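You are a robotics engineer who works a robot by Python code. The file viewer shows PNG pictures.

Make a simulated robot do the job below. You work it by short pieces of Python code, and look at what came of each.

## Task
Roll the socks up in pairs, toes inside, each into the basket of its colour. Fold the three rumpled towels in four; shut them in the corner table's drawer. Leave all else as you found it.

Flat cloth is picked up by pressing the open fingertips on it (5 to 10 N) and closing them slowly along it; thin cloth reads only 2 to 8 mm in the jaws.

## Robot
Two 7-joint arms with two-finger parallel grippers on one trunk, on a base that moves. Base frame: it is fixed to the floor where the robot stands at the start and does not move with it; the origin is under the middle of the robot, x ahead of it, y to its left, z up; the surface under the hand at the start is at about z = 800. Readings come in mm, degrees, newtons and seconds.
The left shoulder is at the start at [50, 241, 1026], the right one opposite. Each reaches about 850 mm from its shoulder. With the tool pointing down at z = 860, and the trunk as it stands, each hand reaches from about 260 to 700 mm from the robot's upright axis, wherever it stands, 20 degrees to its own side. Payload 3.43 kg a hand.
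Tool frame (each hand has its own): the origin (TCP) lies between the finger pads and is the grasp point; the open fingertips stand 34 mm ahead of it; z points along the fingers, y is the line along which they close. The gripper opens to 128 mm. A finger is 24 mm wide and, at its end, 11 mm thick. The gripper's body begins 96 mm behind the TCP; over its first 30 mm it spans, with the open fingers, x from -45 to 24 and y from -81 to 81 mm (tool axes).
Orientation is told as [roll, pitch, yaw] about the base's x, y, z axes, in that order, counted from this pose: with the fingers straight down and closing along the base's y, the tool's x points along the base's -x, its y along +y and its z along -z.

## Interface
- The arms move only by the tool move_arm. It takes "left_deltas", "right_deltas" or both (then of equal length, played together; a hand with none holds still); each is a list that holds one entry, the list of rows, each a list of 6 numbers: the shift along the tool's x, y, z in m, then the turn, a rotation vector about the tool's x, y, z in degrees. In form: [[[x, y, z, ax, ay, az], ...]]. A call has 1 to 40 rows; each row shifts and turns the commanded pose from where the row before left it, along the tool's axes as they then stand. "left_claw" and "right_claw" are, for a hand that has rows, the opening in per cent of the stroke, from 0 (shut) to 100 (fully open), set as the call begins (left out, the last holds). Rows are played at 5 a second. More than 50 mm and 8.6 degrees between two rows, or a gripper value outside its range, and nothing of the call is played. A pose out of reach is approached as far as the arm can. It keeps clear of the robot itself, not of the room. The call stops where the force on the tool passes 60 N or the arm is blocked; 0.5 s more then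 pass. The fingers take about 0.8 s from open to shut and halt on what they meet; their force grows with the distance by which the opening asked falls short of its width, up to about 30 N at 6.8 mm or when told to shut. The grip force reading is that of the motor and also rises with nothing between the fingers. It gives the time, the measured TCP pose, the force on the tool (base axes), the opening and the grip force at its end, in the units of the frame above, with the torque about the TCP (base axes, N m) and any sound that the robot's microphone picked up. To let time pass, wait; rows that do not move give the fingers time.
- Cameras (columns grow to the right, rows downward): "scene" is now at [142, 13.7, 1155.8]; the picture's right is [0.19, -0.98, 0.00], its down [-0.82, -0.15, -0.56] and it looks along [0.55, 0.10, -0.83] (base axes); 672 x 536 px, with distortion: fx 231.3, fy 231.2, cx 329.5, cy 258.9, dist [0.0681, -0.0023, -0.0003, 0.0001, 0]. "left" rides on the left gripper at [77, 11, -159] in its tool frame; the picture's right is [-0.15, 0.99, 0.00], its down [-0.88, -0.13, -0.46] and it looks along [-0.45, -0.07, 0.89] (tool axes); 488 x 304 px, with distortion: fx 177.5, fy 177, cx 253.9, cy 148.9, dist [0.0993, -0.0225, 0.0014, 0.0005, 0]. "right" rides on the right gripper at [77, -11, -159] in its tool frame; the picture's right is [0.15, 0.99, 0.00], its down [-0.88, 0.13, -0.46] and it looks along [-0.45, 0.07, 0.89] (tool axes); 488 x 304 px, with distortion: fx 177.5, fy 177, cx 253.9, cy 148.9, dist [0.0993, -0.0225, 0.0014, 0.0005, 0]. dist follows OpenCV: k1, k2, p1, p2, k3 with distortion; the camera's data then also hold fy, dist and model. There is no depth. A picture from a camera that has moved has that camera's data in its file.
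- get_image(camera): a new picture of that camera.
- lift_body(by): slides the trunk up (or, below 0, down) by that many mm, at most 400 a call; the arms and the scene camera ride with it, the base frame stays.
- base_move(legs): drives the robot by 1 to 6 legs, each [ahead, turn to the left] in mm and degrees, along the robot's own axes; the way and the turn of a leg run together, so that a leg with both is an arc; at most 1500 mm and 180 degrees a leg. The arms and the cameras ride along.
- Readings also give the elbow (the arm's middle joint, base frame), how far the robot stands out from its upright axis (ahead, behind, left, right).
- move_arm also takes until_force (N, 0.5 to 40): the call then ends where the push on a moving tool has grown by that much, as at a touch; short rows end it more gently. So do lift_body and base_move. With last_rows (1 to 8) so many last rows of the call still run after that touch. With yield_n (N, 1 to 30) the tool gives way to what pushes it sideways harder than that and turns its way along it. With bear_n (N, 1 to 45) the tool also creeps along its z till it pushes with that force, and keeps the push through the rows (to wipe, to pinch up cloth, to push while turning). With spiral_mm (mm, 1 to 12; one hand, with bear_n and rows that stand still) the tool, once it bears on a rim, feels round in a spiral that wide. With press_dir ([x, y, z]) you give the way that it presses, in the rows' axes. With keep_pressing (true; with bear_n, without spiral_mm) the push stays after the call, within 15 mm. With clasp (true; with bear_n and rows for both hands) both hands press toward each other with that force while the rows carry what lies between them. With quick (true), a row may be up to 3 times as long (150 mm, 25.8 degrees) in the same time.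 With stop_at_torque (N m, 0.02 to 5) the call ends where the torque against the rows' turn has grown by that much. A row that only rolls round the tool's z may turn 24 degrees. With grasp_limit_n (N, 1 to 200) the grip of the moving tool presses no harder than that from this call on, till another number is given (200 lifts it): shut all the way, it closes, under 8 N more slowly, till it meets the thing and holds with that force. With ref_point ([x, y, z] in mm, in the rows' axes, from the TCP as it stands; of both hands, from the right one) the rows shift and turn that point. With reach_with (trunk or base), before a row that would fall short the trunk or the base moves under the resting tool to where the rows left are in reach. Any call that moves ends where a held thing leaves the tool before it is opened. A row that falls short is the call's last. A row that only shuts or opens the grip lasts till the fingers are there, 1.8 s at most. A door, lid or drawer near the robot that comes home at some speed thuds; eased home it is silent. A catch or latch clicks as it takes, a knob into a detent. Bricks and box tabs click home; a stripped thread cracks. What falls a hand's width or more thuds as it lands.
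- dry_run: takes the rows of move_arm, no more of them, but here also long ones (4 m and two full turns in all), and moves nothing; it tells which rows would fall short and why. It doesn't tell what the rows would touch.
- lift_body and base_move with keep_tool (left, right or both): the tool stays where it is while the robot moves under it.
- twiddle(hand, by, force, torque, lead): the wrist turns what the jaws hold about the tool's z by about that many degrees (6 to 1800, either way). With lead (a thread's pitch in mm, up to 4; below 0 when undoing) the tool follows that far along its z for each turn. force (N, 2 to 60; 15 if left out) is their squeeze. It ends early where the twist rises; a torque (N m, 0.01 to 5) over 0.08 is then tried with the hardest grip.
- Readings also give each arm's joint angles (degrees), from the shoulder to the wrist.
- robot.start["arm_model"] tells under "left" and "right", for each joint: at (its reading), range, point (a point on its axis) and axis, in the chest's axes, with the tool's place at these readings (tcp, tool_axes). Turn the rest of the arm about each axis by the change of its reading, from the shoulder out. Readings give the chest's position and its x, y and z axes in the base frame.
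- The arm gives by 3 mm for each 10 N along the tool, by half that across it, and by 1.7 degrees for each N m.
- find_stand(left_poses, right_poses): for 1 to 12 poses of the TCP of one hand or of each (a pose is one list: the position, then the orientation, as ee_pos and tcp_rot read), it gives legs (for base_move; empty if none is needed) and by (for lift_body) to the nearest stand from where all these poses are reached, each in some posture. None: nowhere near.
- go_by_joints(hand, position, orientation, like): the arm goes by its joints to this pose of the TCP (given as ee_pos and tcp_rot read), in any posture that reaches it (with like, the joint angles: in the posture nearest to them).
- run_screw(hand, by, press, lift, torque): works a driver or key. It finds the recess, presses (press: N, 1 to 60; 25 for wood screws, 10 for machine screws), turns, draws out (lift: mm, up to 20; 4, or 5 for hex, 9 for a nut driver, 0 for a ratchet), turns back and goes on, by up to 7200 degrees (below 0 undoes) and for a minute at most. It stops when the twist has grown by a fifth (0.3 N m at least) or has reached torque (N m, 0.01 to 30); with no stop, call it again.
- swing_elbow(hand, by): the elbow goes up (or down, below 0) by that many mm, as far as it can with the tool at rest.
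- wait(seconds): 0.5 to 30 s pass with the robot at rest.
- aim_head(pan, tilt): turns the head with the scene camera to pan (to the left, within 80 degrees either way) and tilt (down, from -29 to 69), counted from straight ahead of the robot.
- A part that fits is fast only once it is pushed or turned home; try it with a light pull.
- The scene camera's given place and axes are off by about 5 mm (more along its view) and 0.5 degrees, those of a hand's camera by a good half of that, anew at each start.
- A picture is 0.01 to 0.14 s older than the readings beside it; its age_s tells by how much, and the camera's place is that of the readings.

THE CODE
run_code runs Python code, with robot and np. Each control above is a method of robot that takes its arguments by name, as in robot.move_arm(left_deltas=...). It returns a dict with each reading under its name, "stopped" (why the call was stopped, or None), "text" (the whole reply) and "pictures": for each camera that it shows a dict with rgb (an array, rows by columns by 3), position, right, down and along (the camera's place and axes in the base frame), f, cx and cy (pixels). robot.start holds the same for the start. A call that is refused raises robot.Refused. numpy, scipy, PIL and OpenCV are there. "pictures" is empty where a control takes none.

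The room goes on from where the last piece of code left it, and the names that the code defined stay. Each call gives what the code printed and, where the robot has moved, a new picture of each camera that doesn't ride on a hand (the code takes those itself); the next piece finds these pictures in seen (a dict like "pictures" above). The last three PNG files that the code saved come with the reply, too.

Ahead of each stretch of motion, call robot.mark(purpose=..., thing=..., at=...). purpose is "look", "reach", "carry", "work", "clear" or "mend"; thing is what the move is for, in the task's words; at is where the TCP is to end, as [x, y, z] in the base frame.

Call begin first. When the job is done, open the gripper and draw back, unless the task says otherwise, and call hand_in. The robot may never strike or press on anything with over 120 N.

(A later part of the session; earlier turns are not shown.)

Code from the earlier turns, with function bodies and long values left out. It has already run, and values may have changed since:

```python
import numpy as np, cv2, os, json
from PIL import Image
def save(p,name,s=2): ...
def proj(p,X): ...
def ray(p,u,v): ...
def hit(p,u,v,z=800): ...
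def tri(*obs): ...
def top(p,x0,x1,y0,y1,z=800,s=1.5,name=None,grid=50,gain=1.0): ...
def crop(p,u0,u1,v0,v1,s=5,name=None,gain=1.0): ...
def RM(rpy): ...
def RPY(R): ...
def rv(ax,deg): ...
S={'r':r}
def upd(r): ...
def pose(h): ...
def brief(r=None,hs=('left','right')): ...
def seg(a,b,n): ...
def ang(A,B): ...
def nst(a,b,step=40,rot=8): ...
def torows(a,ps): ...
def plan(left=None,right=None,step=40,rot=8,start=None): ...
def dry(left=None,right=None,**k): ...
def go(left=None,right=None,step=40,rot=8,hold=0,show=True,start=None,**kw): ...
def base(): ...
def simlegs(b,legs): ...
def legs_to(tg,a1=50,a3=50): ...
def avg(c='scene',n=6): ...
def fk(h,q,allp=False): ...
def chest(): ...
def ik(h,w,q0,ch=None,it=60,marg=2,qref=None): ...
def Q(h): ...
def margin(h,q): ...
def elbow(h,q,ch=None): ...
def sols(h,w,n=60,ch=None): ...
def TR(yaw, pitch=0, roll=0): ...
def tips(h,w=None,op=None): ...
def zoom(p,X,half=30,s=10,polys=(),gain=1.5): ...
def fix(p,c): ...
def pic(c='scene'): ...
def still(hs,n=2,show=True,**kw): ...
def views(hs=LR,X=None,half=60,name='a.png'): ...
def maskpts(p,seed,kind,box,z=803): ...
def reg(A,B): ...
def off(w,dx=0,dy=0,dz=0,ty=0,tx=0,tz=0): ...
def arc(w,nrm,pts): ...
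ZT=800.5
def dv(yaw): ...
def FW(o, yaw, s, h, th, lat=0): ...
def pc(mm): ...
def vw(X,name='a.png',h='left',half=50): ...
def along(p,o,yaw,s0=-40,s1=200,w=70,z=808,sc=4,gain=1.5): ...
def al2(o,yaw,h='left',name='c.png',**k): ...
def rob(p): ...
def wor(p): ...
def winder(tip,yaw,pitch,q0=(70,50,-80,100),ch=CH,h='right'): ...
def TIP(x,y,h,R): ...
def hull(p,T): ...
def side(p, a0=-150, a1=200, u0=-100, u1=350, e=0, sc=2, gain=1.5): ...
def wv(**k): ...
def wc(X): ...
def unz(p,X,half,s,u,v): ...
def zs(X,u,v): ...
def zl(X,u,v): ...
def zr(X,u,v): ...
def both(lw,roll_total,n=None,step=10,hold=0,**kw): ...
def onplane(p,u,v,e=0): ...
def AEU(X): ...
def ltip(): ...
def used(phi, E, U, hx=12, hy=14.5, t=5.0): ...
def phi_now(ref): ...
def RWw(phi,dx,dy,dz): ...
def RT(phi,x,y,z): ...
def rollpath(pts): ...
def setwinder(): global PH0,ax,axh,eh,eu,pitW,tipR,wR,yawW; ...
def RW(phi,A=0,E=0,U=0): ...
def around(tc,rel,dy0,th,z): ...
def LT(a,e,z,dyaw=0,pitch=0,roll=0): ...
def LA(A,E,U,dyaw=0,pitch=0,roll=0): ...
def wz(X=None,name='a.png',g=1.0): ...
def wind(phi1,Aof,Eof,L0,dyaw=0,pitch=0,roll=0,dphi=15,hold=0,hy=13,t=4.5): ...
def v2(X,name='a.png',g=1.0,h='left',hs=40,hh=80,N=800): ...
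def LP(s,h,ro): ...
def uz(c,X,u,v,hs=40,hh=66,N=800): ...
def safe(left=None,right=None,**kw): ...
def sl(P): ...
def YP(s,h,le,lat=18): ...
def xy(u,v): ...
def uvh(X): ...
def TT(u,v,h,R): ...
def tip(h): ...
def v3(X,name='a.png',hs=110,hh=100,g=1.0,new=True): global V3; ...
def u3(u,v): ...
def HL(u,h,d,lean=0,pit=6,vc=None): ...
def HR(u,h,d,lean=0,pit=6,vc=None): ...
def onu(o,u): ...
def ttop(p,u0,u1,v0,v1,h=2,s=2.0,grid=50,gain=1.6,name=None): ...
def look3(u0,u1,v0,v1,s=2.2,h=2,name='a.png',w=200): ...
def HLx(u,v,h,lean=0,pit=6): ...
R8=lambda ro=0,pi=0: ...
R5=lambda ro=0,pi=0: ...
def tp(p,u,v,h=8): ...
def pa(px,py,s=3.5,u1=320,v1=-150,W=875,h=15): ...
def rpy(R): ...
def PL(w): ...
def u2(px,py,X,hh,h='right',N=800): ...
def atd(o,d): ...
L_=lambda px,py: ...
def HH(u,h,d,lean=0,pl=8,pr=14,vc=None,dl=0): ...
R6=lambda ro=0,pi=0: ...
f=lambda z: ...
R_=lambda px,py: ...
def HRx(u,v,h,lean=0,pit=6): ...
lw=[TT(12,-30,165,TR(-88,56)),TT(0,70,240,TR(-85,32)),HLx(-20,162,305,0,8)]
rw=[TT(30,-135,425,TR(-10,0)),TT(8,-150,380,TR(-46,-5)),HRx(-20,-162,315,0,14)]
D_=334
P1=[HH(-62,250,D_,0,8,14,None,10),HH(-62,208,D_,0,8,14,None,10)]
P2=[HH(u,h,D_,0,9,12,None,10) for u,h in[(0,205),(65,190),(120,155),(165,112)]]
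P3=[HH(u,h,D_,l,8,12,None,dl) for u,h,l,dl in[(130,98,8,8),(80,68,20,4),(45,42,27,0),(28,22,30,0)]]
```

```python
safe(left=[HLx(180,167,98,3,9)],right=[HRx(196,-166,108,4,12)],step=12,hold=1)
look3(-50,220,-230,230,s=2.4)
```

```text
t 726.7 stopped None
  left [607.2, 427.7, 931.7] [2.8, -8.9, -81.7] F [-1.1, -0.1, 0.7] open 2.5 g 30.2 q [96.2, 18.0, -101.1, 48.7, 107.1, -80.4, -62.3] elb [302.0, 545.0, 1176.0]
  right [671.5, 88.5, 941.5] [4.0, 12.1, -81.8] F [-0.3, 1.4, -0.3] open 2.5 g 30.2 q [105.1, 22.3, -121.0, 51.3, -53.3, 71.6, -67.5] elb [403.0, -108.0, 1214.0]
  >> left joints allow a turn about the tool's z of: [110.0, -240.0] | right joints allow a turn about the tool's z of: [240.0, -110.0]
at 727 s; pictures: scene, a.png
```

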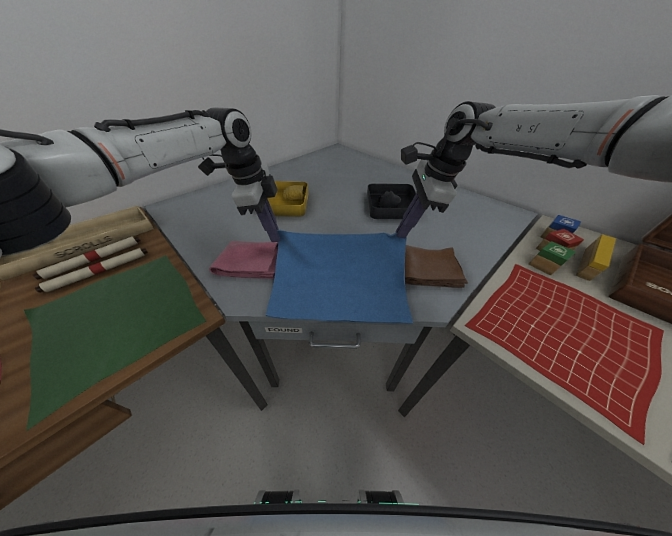

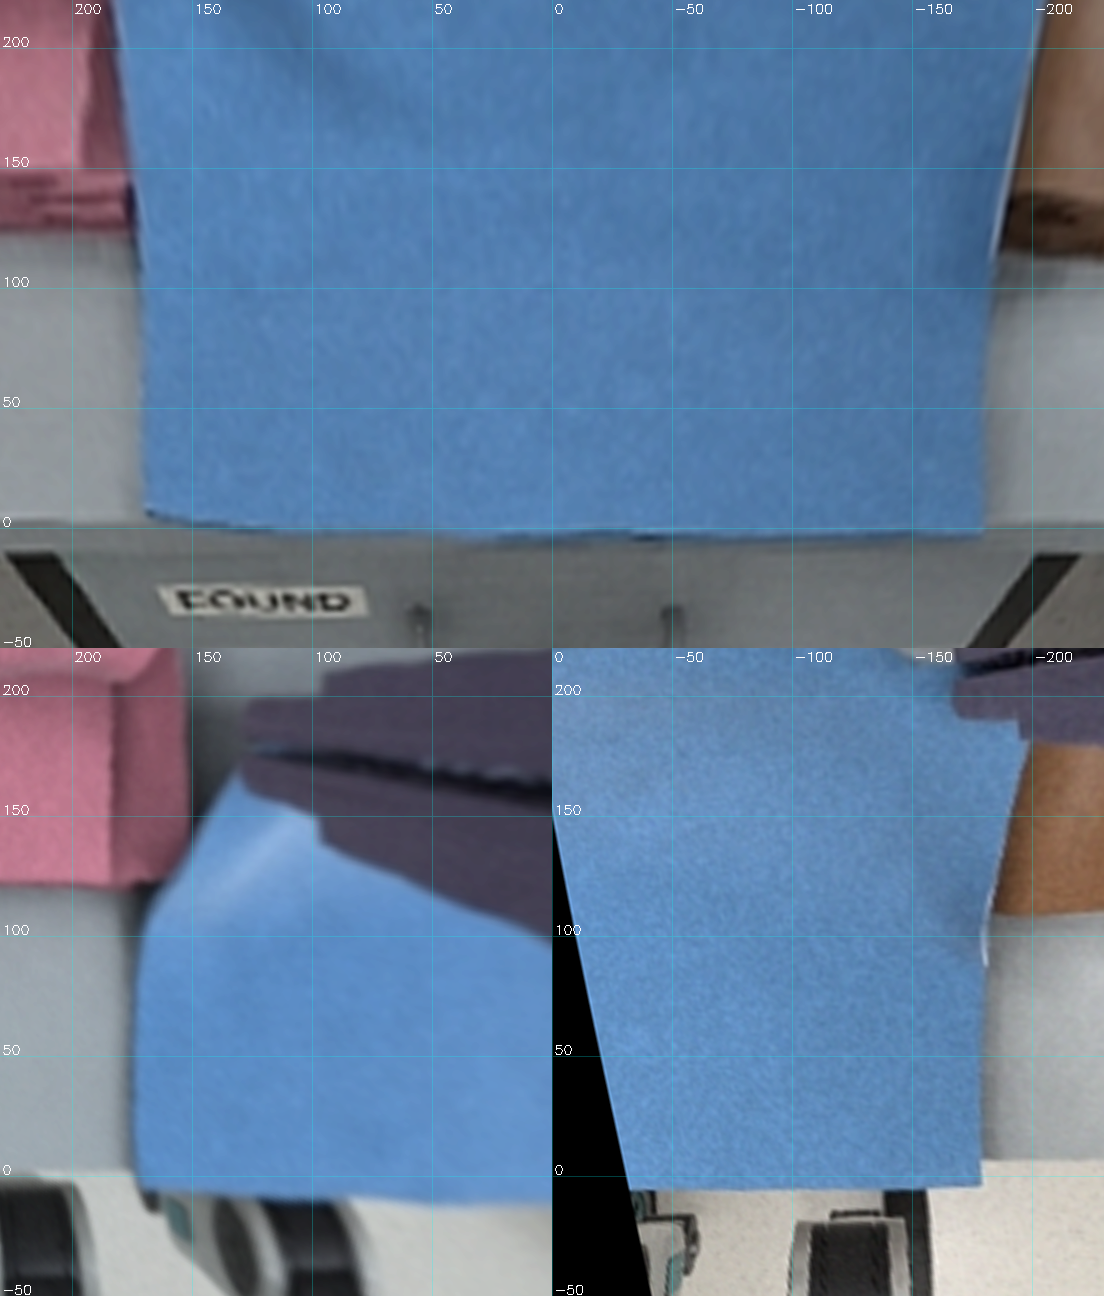

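```python
lw=[HLx(135,165,98,9,9),HLx(78,163,68,20,9),HLx(36,162,44,27,8),HLx(21,162,22,30,6)]
rw=[HRx(132,-166,106,9,12),HRx(68,-166,74,20,12),HRx(24,-166,48,26,12),HRx(8,-166,22,28,13)]
safe(left=lw,right=rw,step=[16,16,15,10],hold=1)
look3(-50,180,-230,230,s=2.4,h=6)
Image.fromarray(zoom(S['scene'],np.r_[xy(60,0),820],95,6,gain=1.7)[350:800]).save('b.png')
```

```text
t 730.8 stopped None
  left [434.8, 396.4, 853.0] [29.9, -6.2, -81.8] F [-1.2, -1.4, 2.1] open 2.5 g 30.2 q [96.9, 45.1, -117.4, 126.7, 47.5, -61.9, 6.0] elb [212.0, 661.0, 1167.0]
  right [471.7, 59.5, 851.9] [28.0, 13.0, -82.0] F [0.1, 0.9, 2.6] open 2.5 g 30.3 q [100.4, 57.9, -123.1, 131.7, -133.2, 53.2, 5.3] elb [323.0, -276.0, 1170.0]
  >> left joints allow a turn about the tool's z of: [200.0, -250.0] | right joints allow a turn about the tool's z of: [180.0, -190.0]
at 731 s; pictures: scene, a.png, b.png
```

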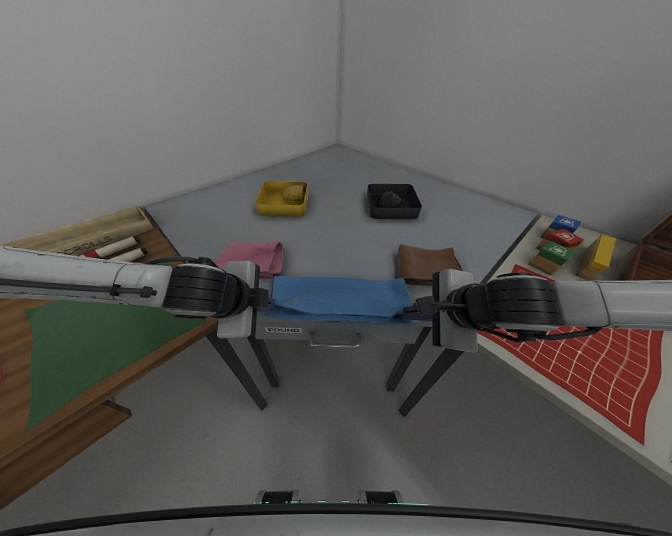

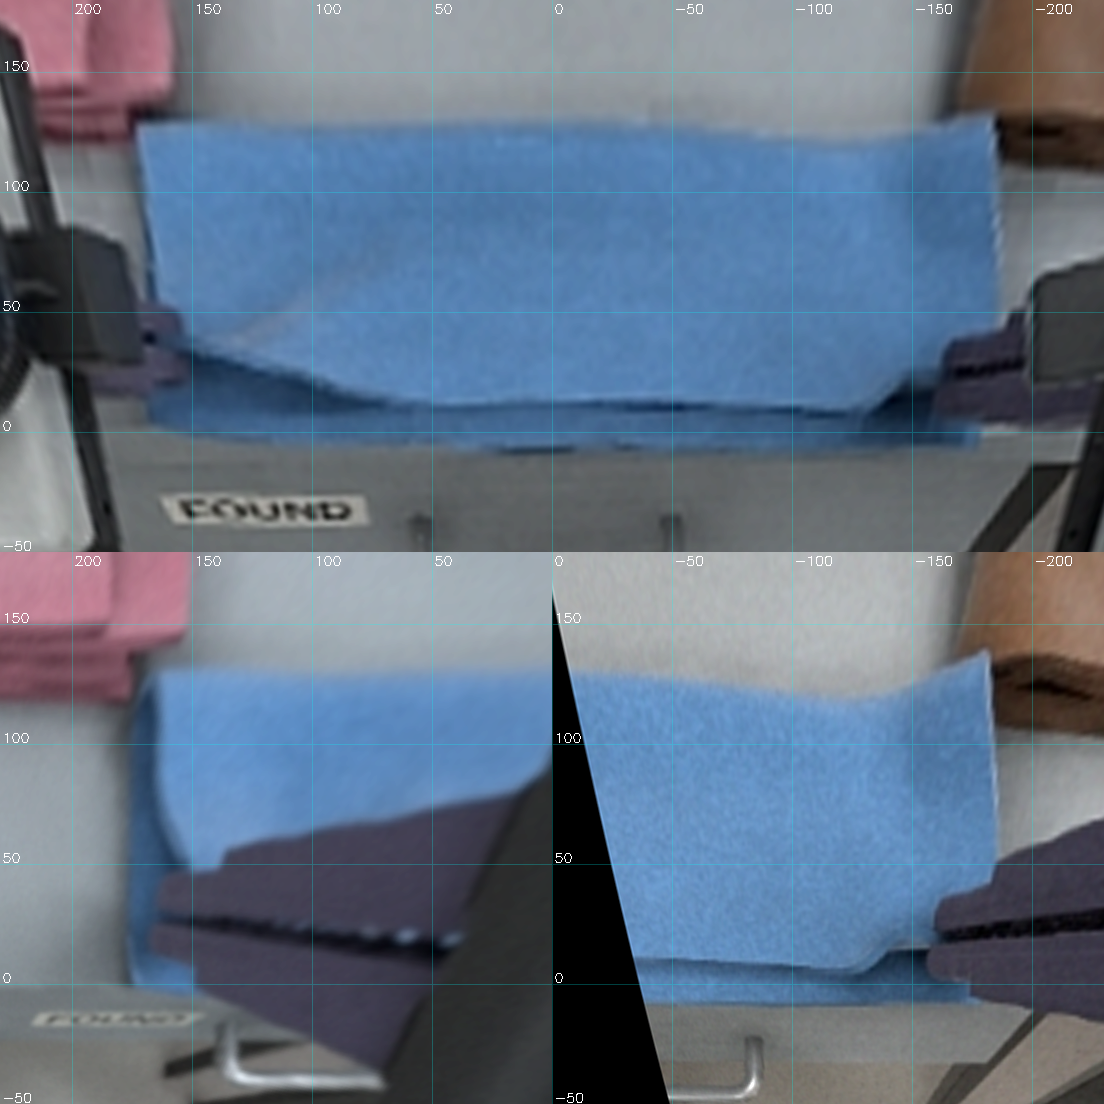

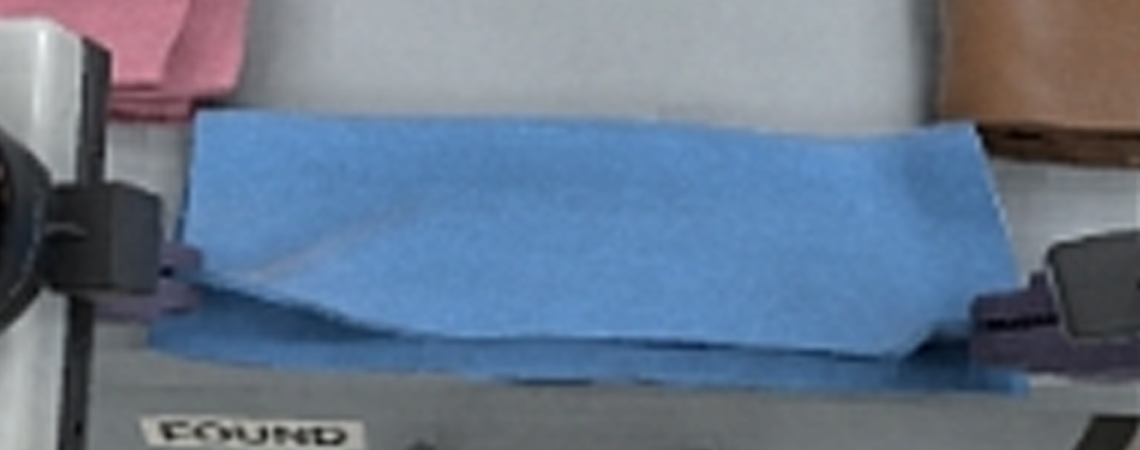

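```python
go(left=[HLx(15,163,21,30,6)],right=[HRx(3,-166,21,28,13)],step=8,show=False)
robot.mark(purpose='clear',thing='blue towel, folded in half',at=HRx(5,-215,85,8)[0].round().tolist())
still(['left','right'],2,left_claw=pc(26),right_claw=pc(26),grasp_limit_n=200,show=False)
safe(left=[HLx(10,184,22,30,5),HLx(4,206,28,28,4),HLx(-20,260,130,8,0)],right=[HRx(-2,-187,22,28,12),HRx(-8,-209,28,26,10),HRx(0,-205,85,8,2)],step=[9,12,26])
look3(-50,180,-230,230,s=2.4,h=6)
```

```text
t 735.2 stopped None
  left [394.2, 486.5, 964.3] [8.1, -0.1, -81.8] F [-1.9, -1.3, 1.2] open 25.7 g 0.0 q [117.3, 56.0, -112.8, 117.5, 96.7, -79.0, -33.0] elb [146.0, 690.0, 1227.0]
  right [479.7, 27.1, 919.4] [7.9, 1.9, -82.0] F [0.0, 0.8, -0.5] open 25.4 g 0.0 q [111.2, 52.7, -114.5, 117.1, -88.2, 72.6, -25.4] elb [333.0, -256.0, 1213.0]
  >> left joints allow a turn about the tool's z of: [140.0, -200.0] | right joints allow a turn about the tool's z of: [190.0, -140.0]
at 735 s; pictures: scene, a.png
```

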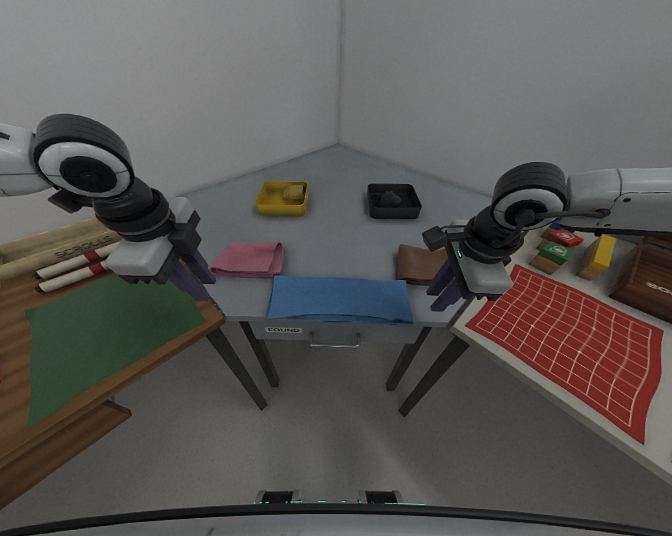

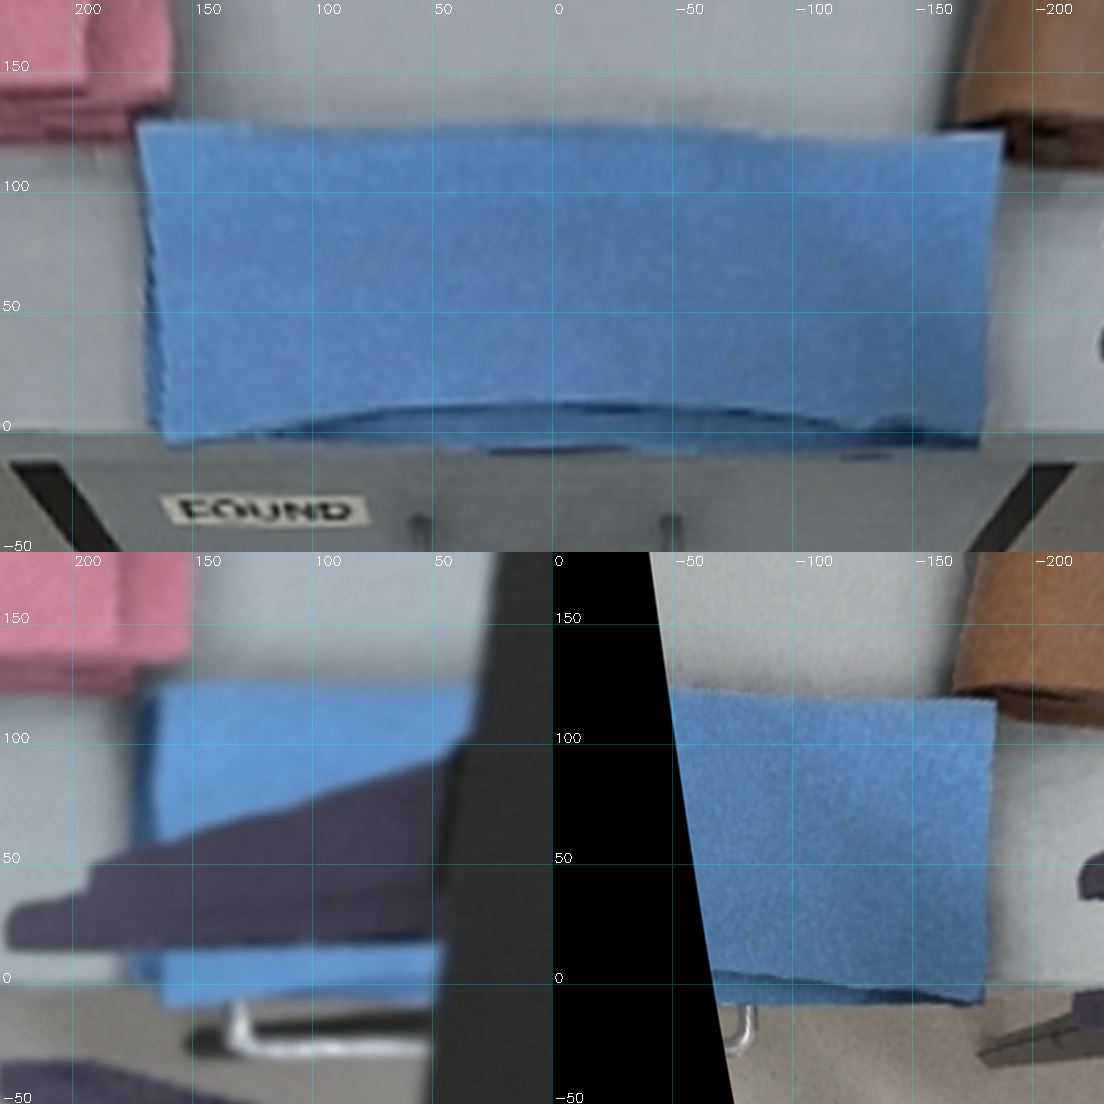

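```python
for cc in('left','right'): S[cc]=avg(cc,4)
save(S['left'],'a.png',3); save(S['right'],'b.png',3)
print(uvh(S['left']['position']),uvh(S['right']['position']),uvh(chest()[0]))
```

```text
[-35.6 337.8 323.1] [ -37.6 -134.6  277.5] [-446.5    3.1  347.1]
at 735 s; pictures: a.png, b.png
```

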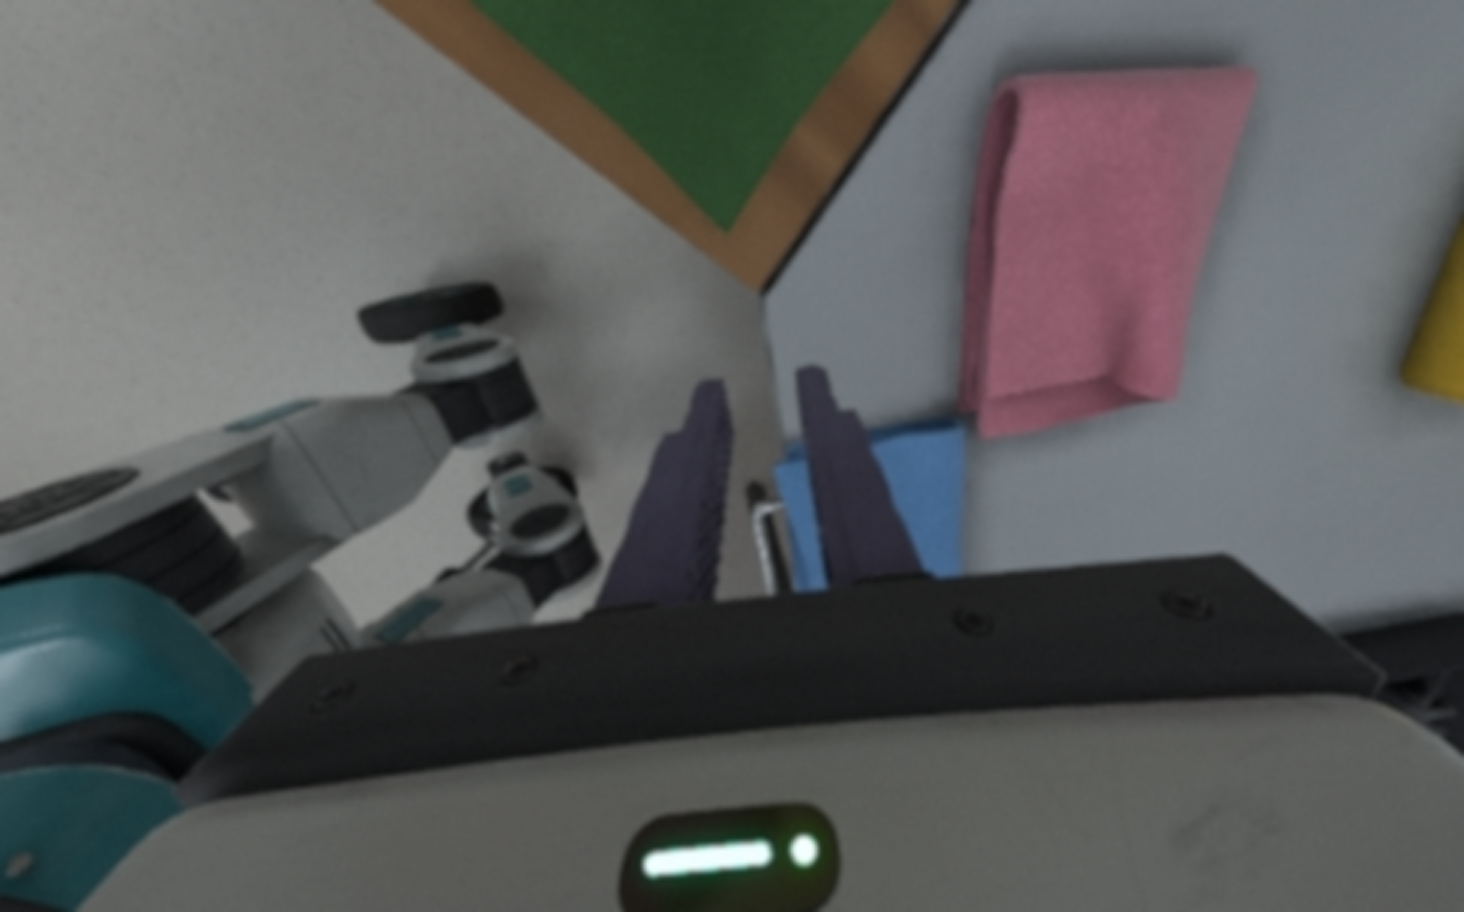

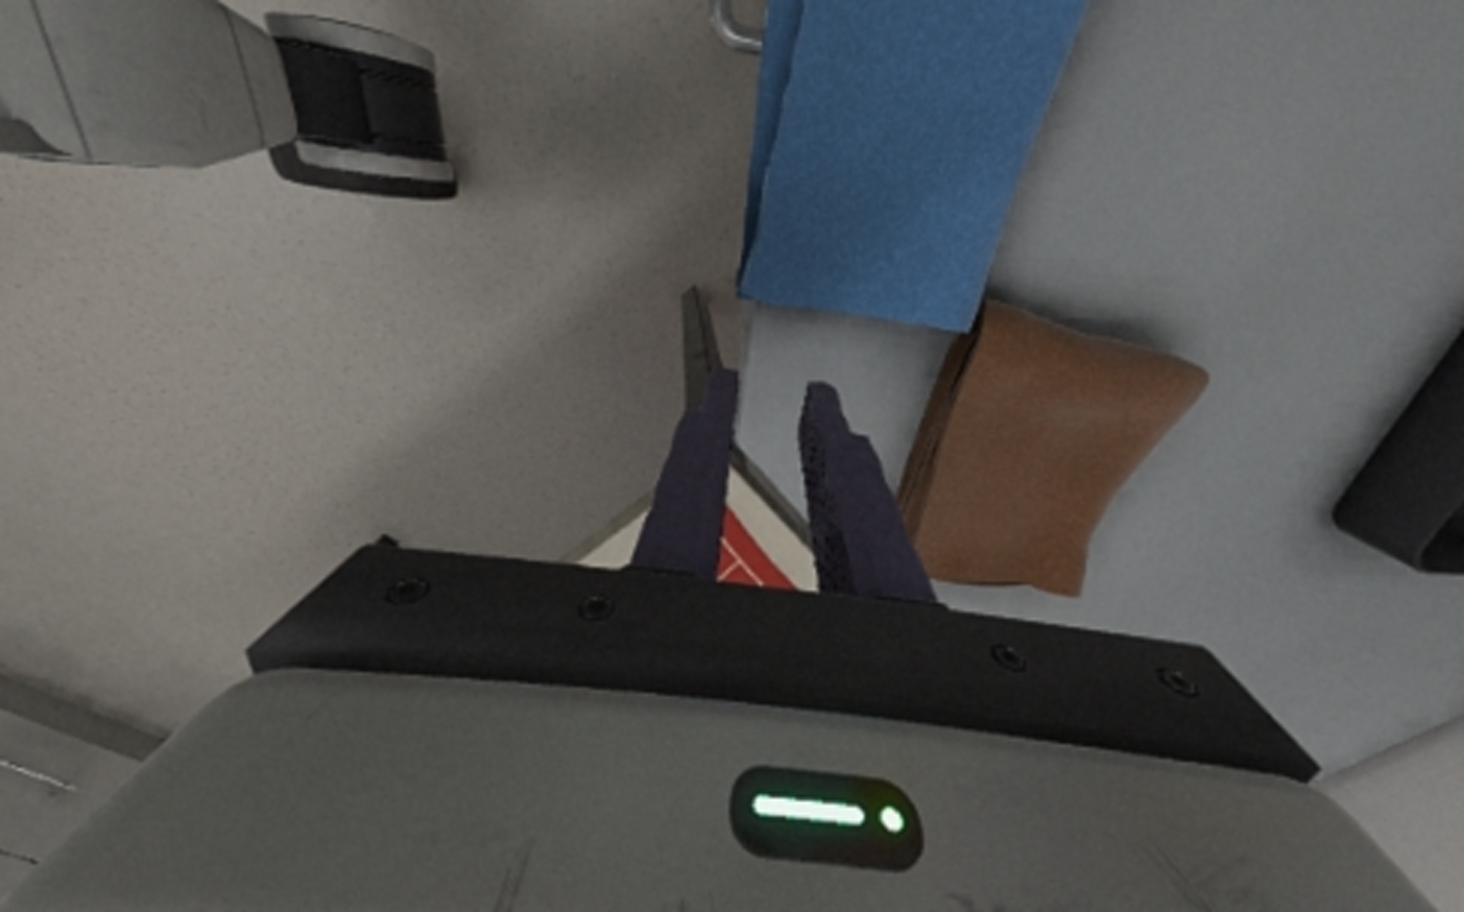

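```python
R6=lambda ro=0,pi=0: TR(-171.8,pi,ro)
robot.mark(purpose='reach',thing='blue towel, left end',at=TT(56,157,4,R6(6))[0].round().tolist())
upd(robot.base_move(legs=[[60,0]])); print(uvh([*base()[:2],0]),base()[2])
lw=[TT(50,350,150,TR(-60,0,0)),TT(60,400,160,TR(-40,0,0)),TT(60,400,160,TR(-40,0,0))]
rw=[TT(58,-20,85,TR(-130,0,0)),TT(56,140,50,R6(4)),TT(56,157,22,R6(6))]
safe(left=lw,right=rw,step=[35,30,12],rot=8.5,right_claw=pc(46),grasp_limit_n=26)
S['right']=avg('right',3)
Image.fromarray(np.hstack([ttop(S['right'],-25,155,70,230,6,4,grid=25,gain=1.5),zoom(S['right'],tip('right'),60,6)])).save('a.png')
```

```text
[-389.4    6.2 -800.5] 9.9
NOT MOVED: right hand would fall short: row 10 (row 10: the arm would meet the robot's body; short by 34.0 mm and 2.0 degrees; no clear posture reaches the last pose from here; it does with the base 100.0 mm ahead and 0.0 to the left; it does with the tool turned by [15.0, 2.0, 0.0] degrees about the base axes; with reach_with the robot looks for a place from which the rows are in reach)
at 736 s; pictures: scene, a.png
```

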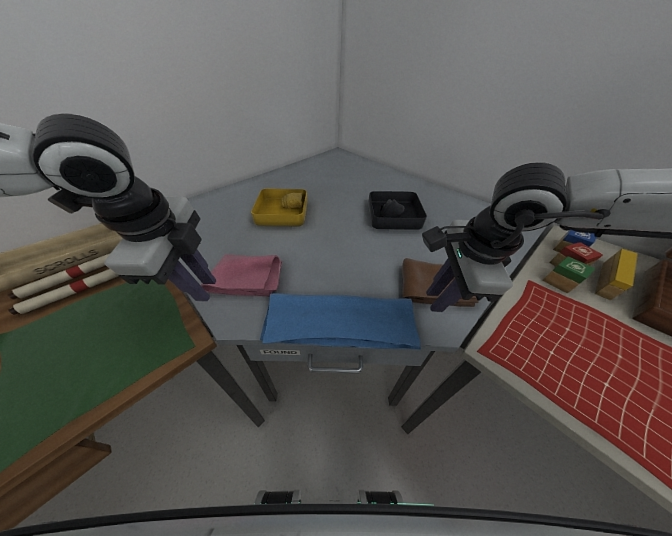

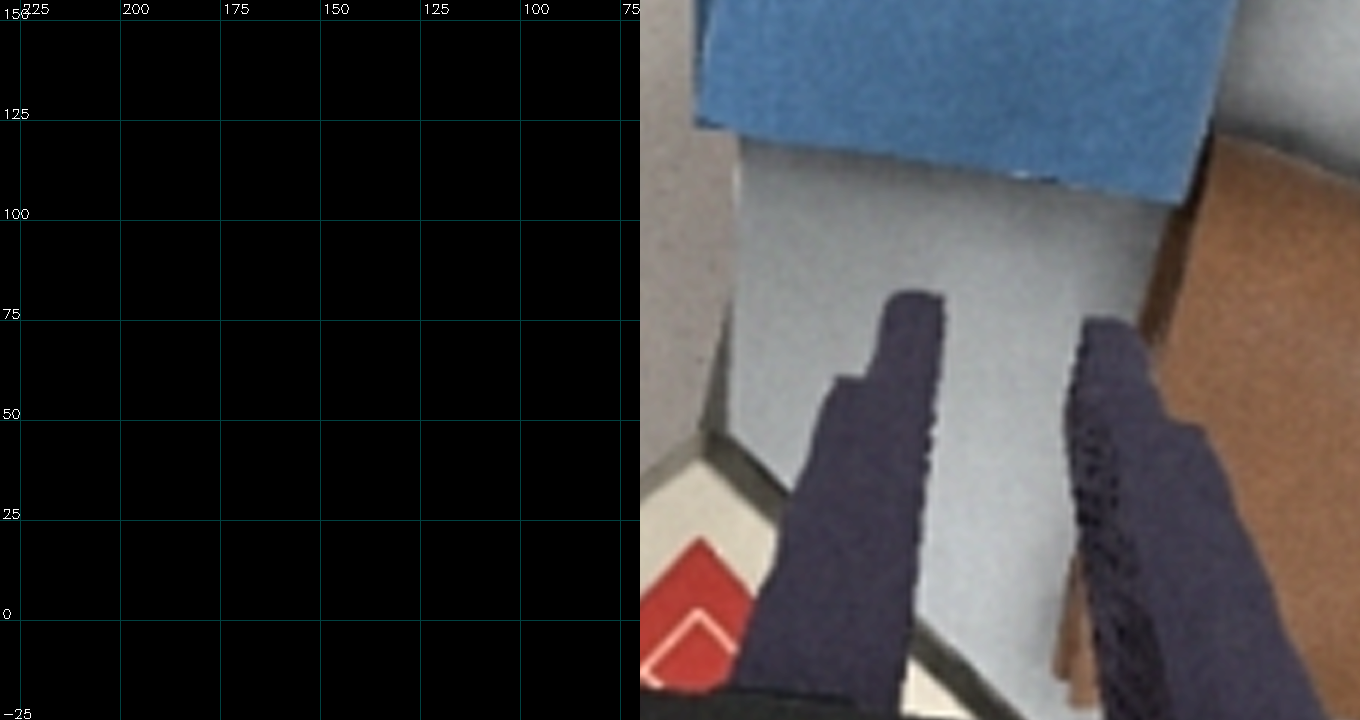

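```python
def rel(w,dth=0,da=0):
    # pose w as it would stand relative to the robot after it drove da ahead and turned dth
    b=base(); c=np.r_[b[:2],0]; hd=np.radians(b[2]); Rz=rv([0,0,1],-dth)
    return (c+Rz@(w[0]-c-da*np.array([np.cos(hd),np.sin(hd),0])),Rz@w[1])
rw=[TT(58,20,85,TR(-130,0,0)),TT(56,140,50,R6(4)),TT(56,157,3,R6(7)),TT(56,145,3,R6(10)),TT(56,50,118,R6(-13)),TT(56,-140,31,R6(-56))]
for dth in(8,12,16):
    print(dth,robot.dry_run(**plan(right=[rel(w,dth) for w in rw],step=70,rot=14))['text'])
```

```text
8 every row is in reach
12 every row is in reach
16 every row is in reach
at 736 s; pictures: scene
```

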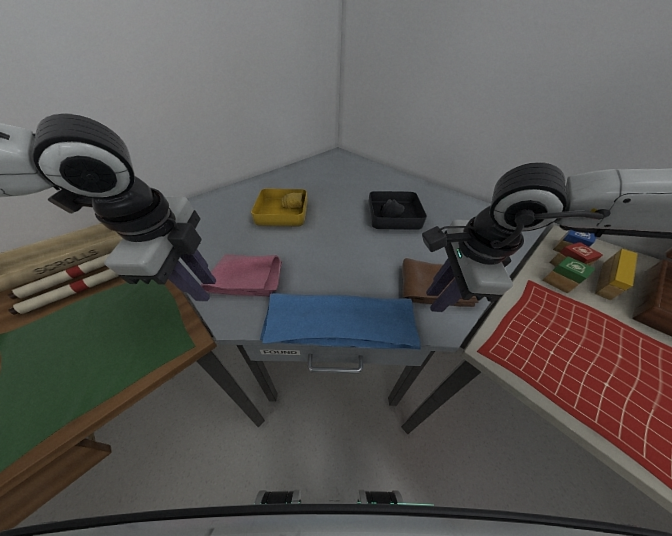

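```python
upd(robot.base_move(legs=[[0,10]])); print(uvh([*base()[:2],0]),base()[2],uvh(tip('left')),uvh(tip('right')))
lw=[TT(0,380,145,TR(-55,0,0)),TT(10,400,150,TR(-35,0,0)),TT(10,400,150,TR(-35,0,0))]
rw=[TT(65,10,80,TR(-125,0,0)),TT(56,140,48,R6(4)),TT(56,157,22,R6(6))]
if safe(left=lw,right=rw,step=[30,28,12],rot=8.5,right_claw=pc(46),grasp_limit_n=26):
    S['right']=avg('right',3)
    Image.fromarray(np.hstack([ttop(S['right'],-25,155,70,230,6,4,grid=25,gain=1.5),zoom(S['right'],tip('right'),60,6)])).save('a.png')
```

```text
[-389.1    4.9 -800.5] 20.0 [-10.7 332.5 130. ] [  89.2 -122.6   85. ]
t 741.3 stopped None
  left [407.7, 629.5, 984.1] [-0.2, 0.0, -35.1] F [-0.2, -1.0, -0.4] open 25.7 g 0.1 q [117.4, 54.5, -113.8, 97.9, 105.4, -87.0, -15.4] elb [119.0, 713.0, 1231.0]
  right [487.9, 399.4, 856.4] [5.8, -0.2, -171.9] F [0.4, 0.1, -0.7] open 45.6 g 0.1 q [97.9, -8.9, -113.8, 65.0, -72.2, 76.9, 81.2] elb [462.0, 137.0, 1182.0]
  >> left joints allow a turn about the tool's z of: [150.0, -190.0] | right joints allow a turn about the tool's z of: [90.0, -250.0]
at 741 s; pictures: scene, a.png
```

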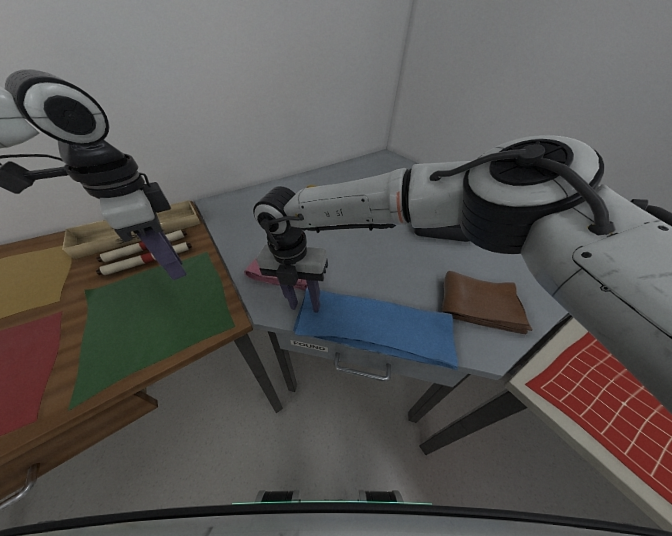

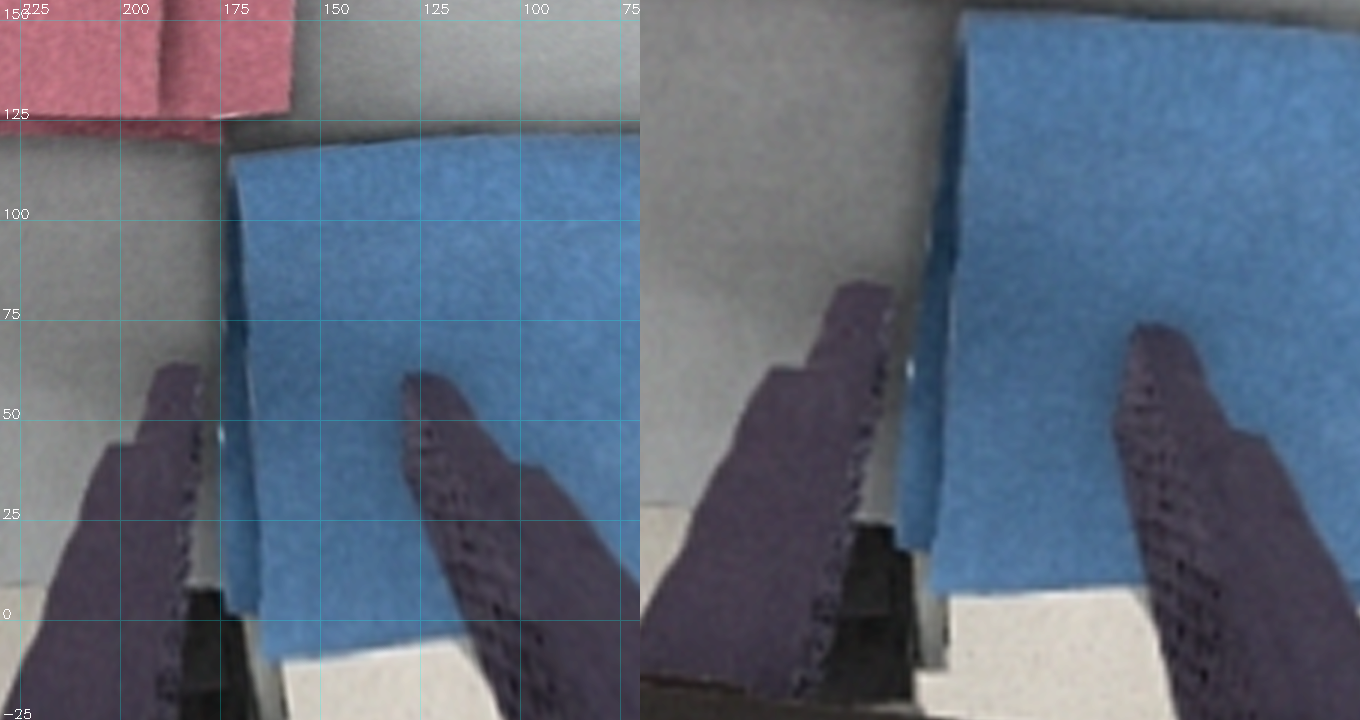

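```python
go(right=[TT(55,158,7,R6(6))],step=9,show=False)
still(['right'],4,bear_n=8)
t0=uvh(tip('right')); print(t0)
go(right=[TT(t0[0],t0[1]-12,t0[2]-0.7,R6(9.5))],step=2.05,right_claw=0,hold=4)
print(uvh(tip('right')))
v2(tip('right'),h='right',hs=30,hh=55)
```

```text
t 743.1 stopped None
  right [486.6, 399.2, 837.3] [6.3, 0.0, -171.9] F [-0.7, 0.5, 7.7] open 45.6 g 0.9 q [95.8, -9.9, -115.2, 63.8, -73.3, 75.7, 81.3] elb [460.0, 142.0, 1171.0]
  >> right joints allow a turn about the tool's z of: [90.0, -250.0]
[ 55.1 157.3   3. ]
t 745.6 stopped None
  right [488.1, 388.5, 838.2] [9.6, 0.2, -171.4] F [-0.6, -1.0, 10.5] open 8.1 g 23.5 q [96.1, -10.7, -116.1, 63.1, -73.1, 78.5, 80.9] elb [458.0, 146.0, 1172.0]
  >> right joints allow a turn about the tool's z of: [90.0, -250.0]
[ 55.2 144.5   4.2]
at 746 s; pictures: scene, a.png
```

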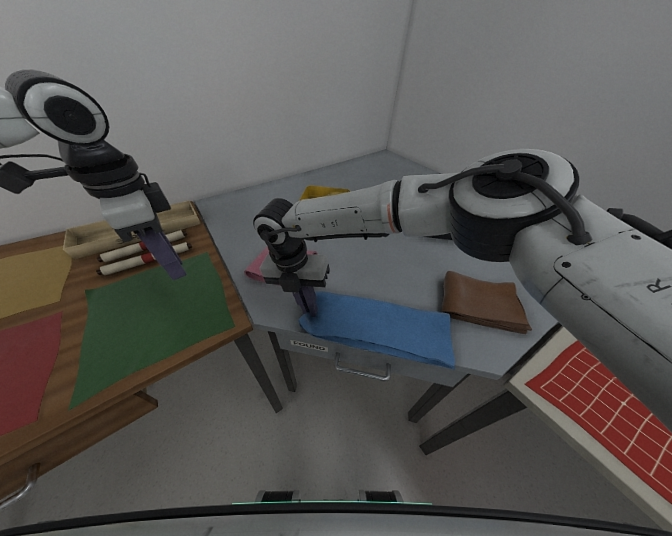

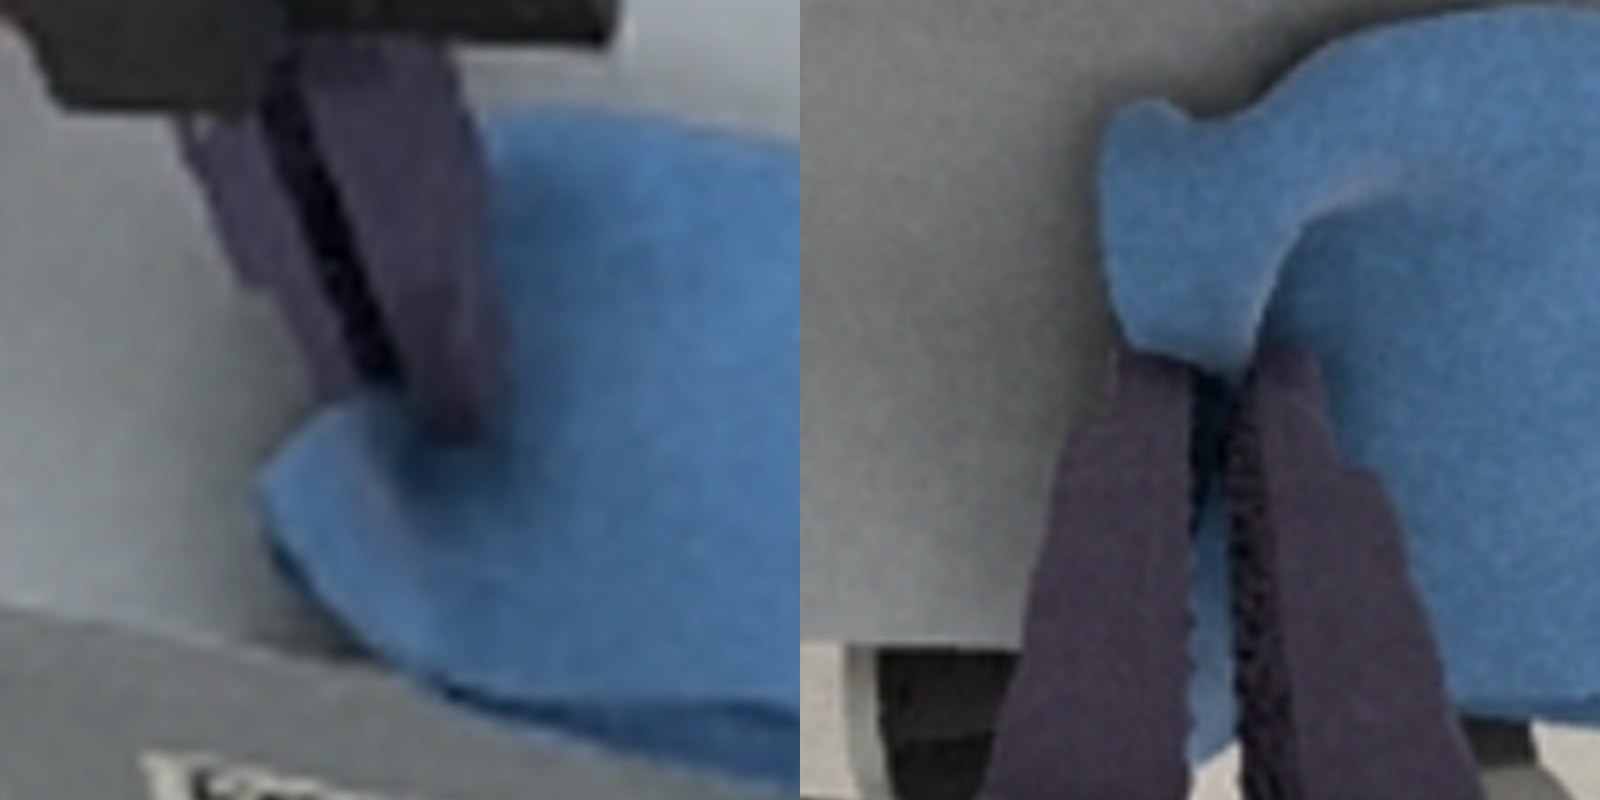

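```python
rw=[TT(56,138,32,R6(8)),TT(56,100,85,R6(0)),TT(56,36,118,R6(-13)),TT(56,-30,116,R6(-28)),TT(56,-90,84,R6(-42))]
re_=[TT(56,-126,48,R6(-52)),TT(56,-136,29,R6(-56))]
robot.mark(purpose='work',thing='blue towel: second fold',at=re_[-1][0].round().tolist())
safe(right=rw[:2],step=[12,18],rot=6,show=False)
v2(tip('right')-[0,0,35],h='right',hs=45,hh=70)
```

```text
at 748 s; pictures: scene, a.png
```

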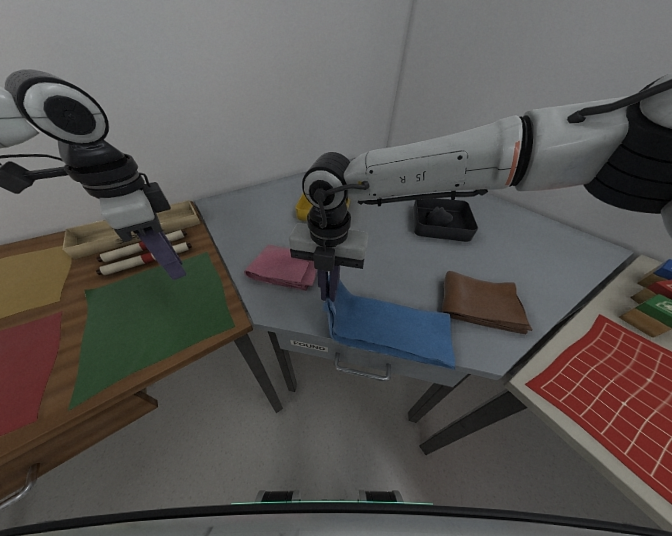

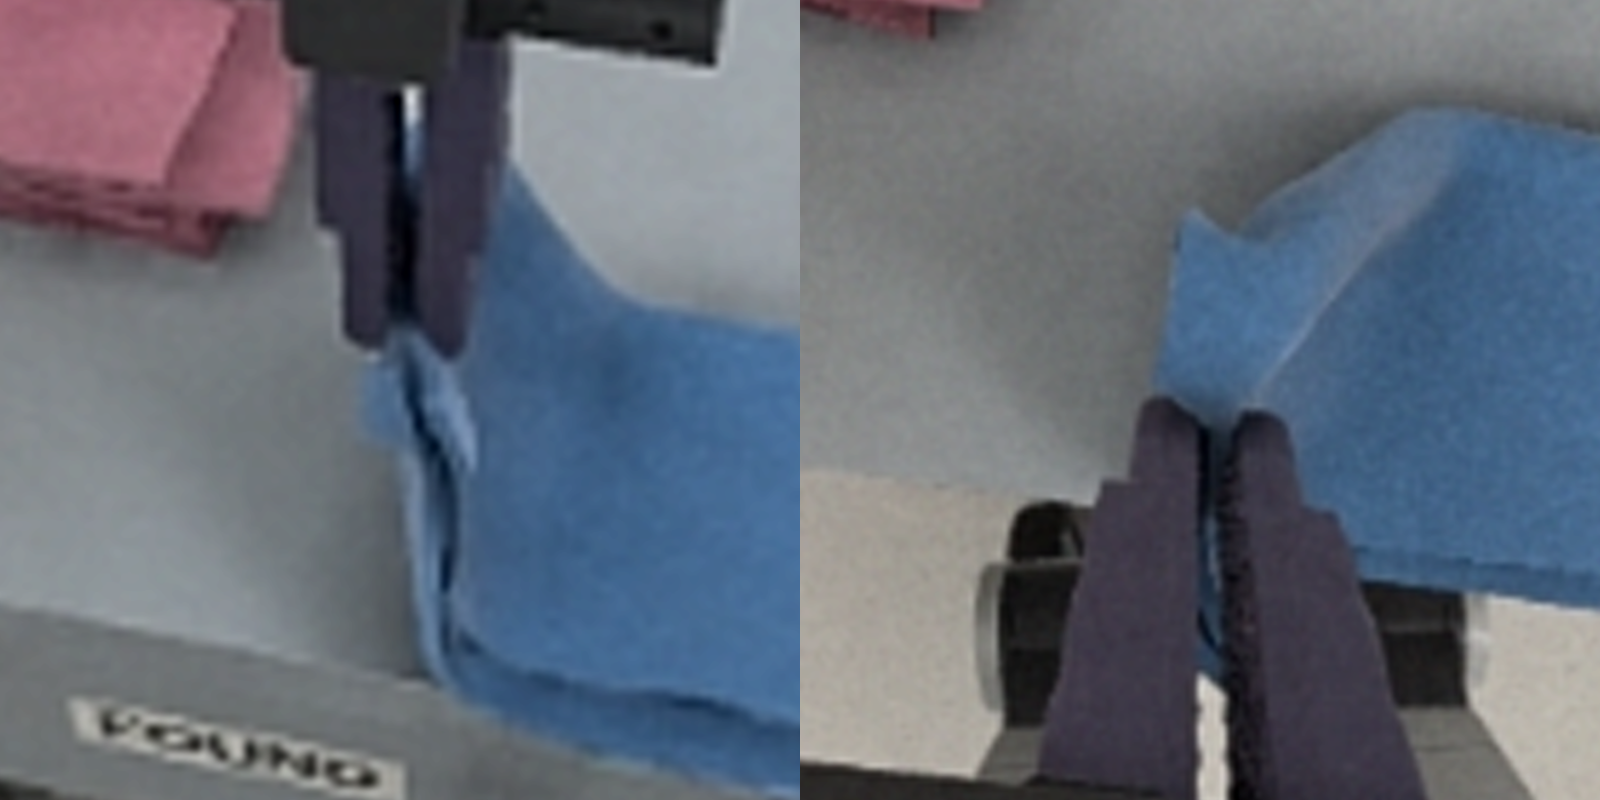

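```python
safe(right=rw[2:],step=[20,20,18],rot=6,hold=1)
v2([*xy(56,-80),ZT+40],h='right',hs=60,hh=90)
Image.fromarray(np.hstack([ttop(S['scene'],-50,180,-230,50,6,3),ttop(S['right'],-50,180,-230,50,6,3,gain=1.5)])).save('b.png')
```

```text
t 751.1 stopped None
  right [528.0, 127.8, 908.3] [-42.2, -0.2, -171.5] F [-2.0, 1.6, 0.6] open 6.2 g 25.9 q [92.2, 76.1, -105.1, 116.1, -61.2, 48.0, 35.6] elb [390.0, -274.0, 1147.0]
  >> right joints allow a turn about the tool's z of: [140.0, -210.0]
at 751 s; pictures: scene, a.png, b.png
```

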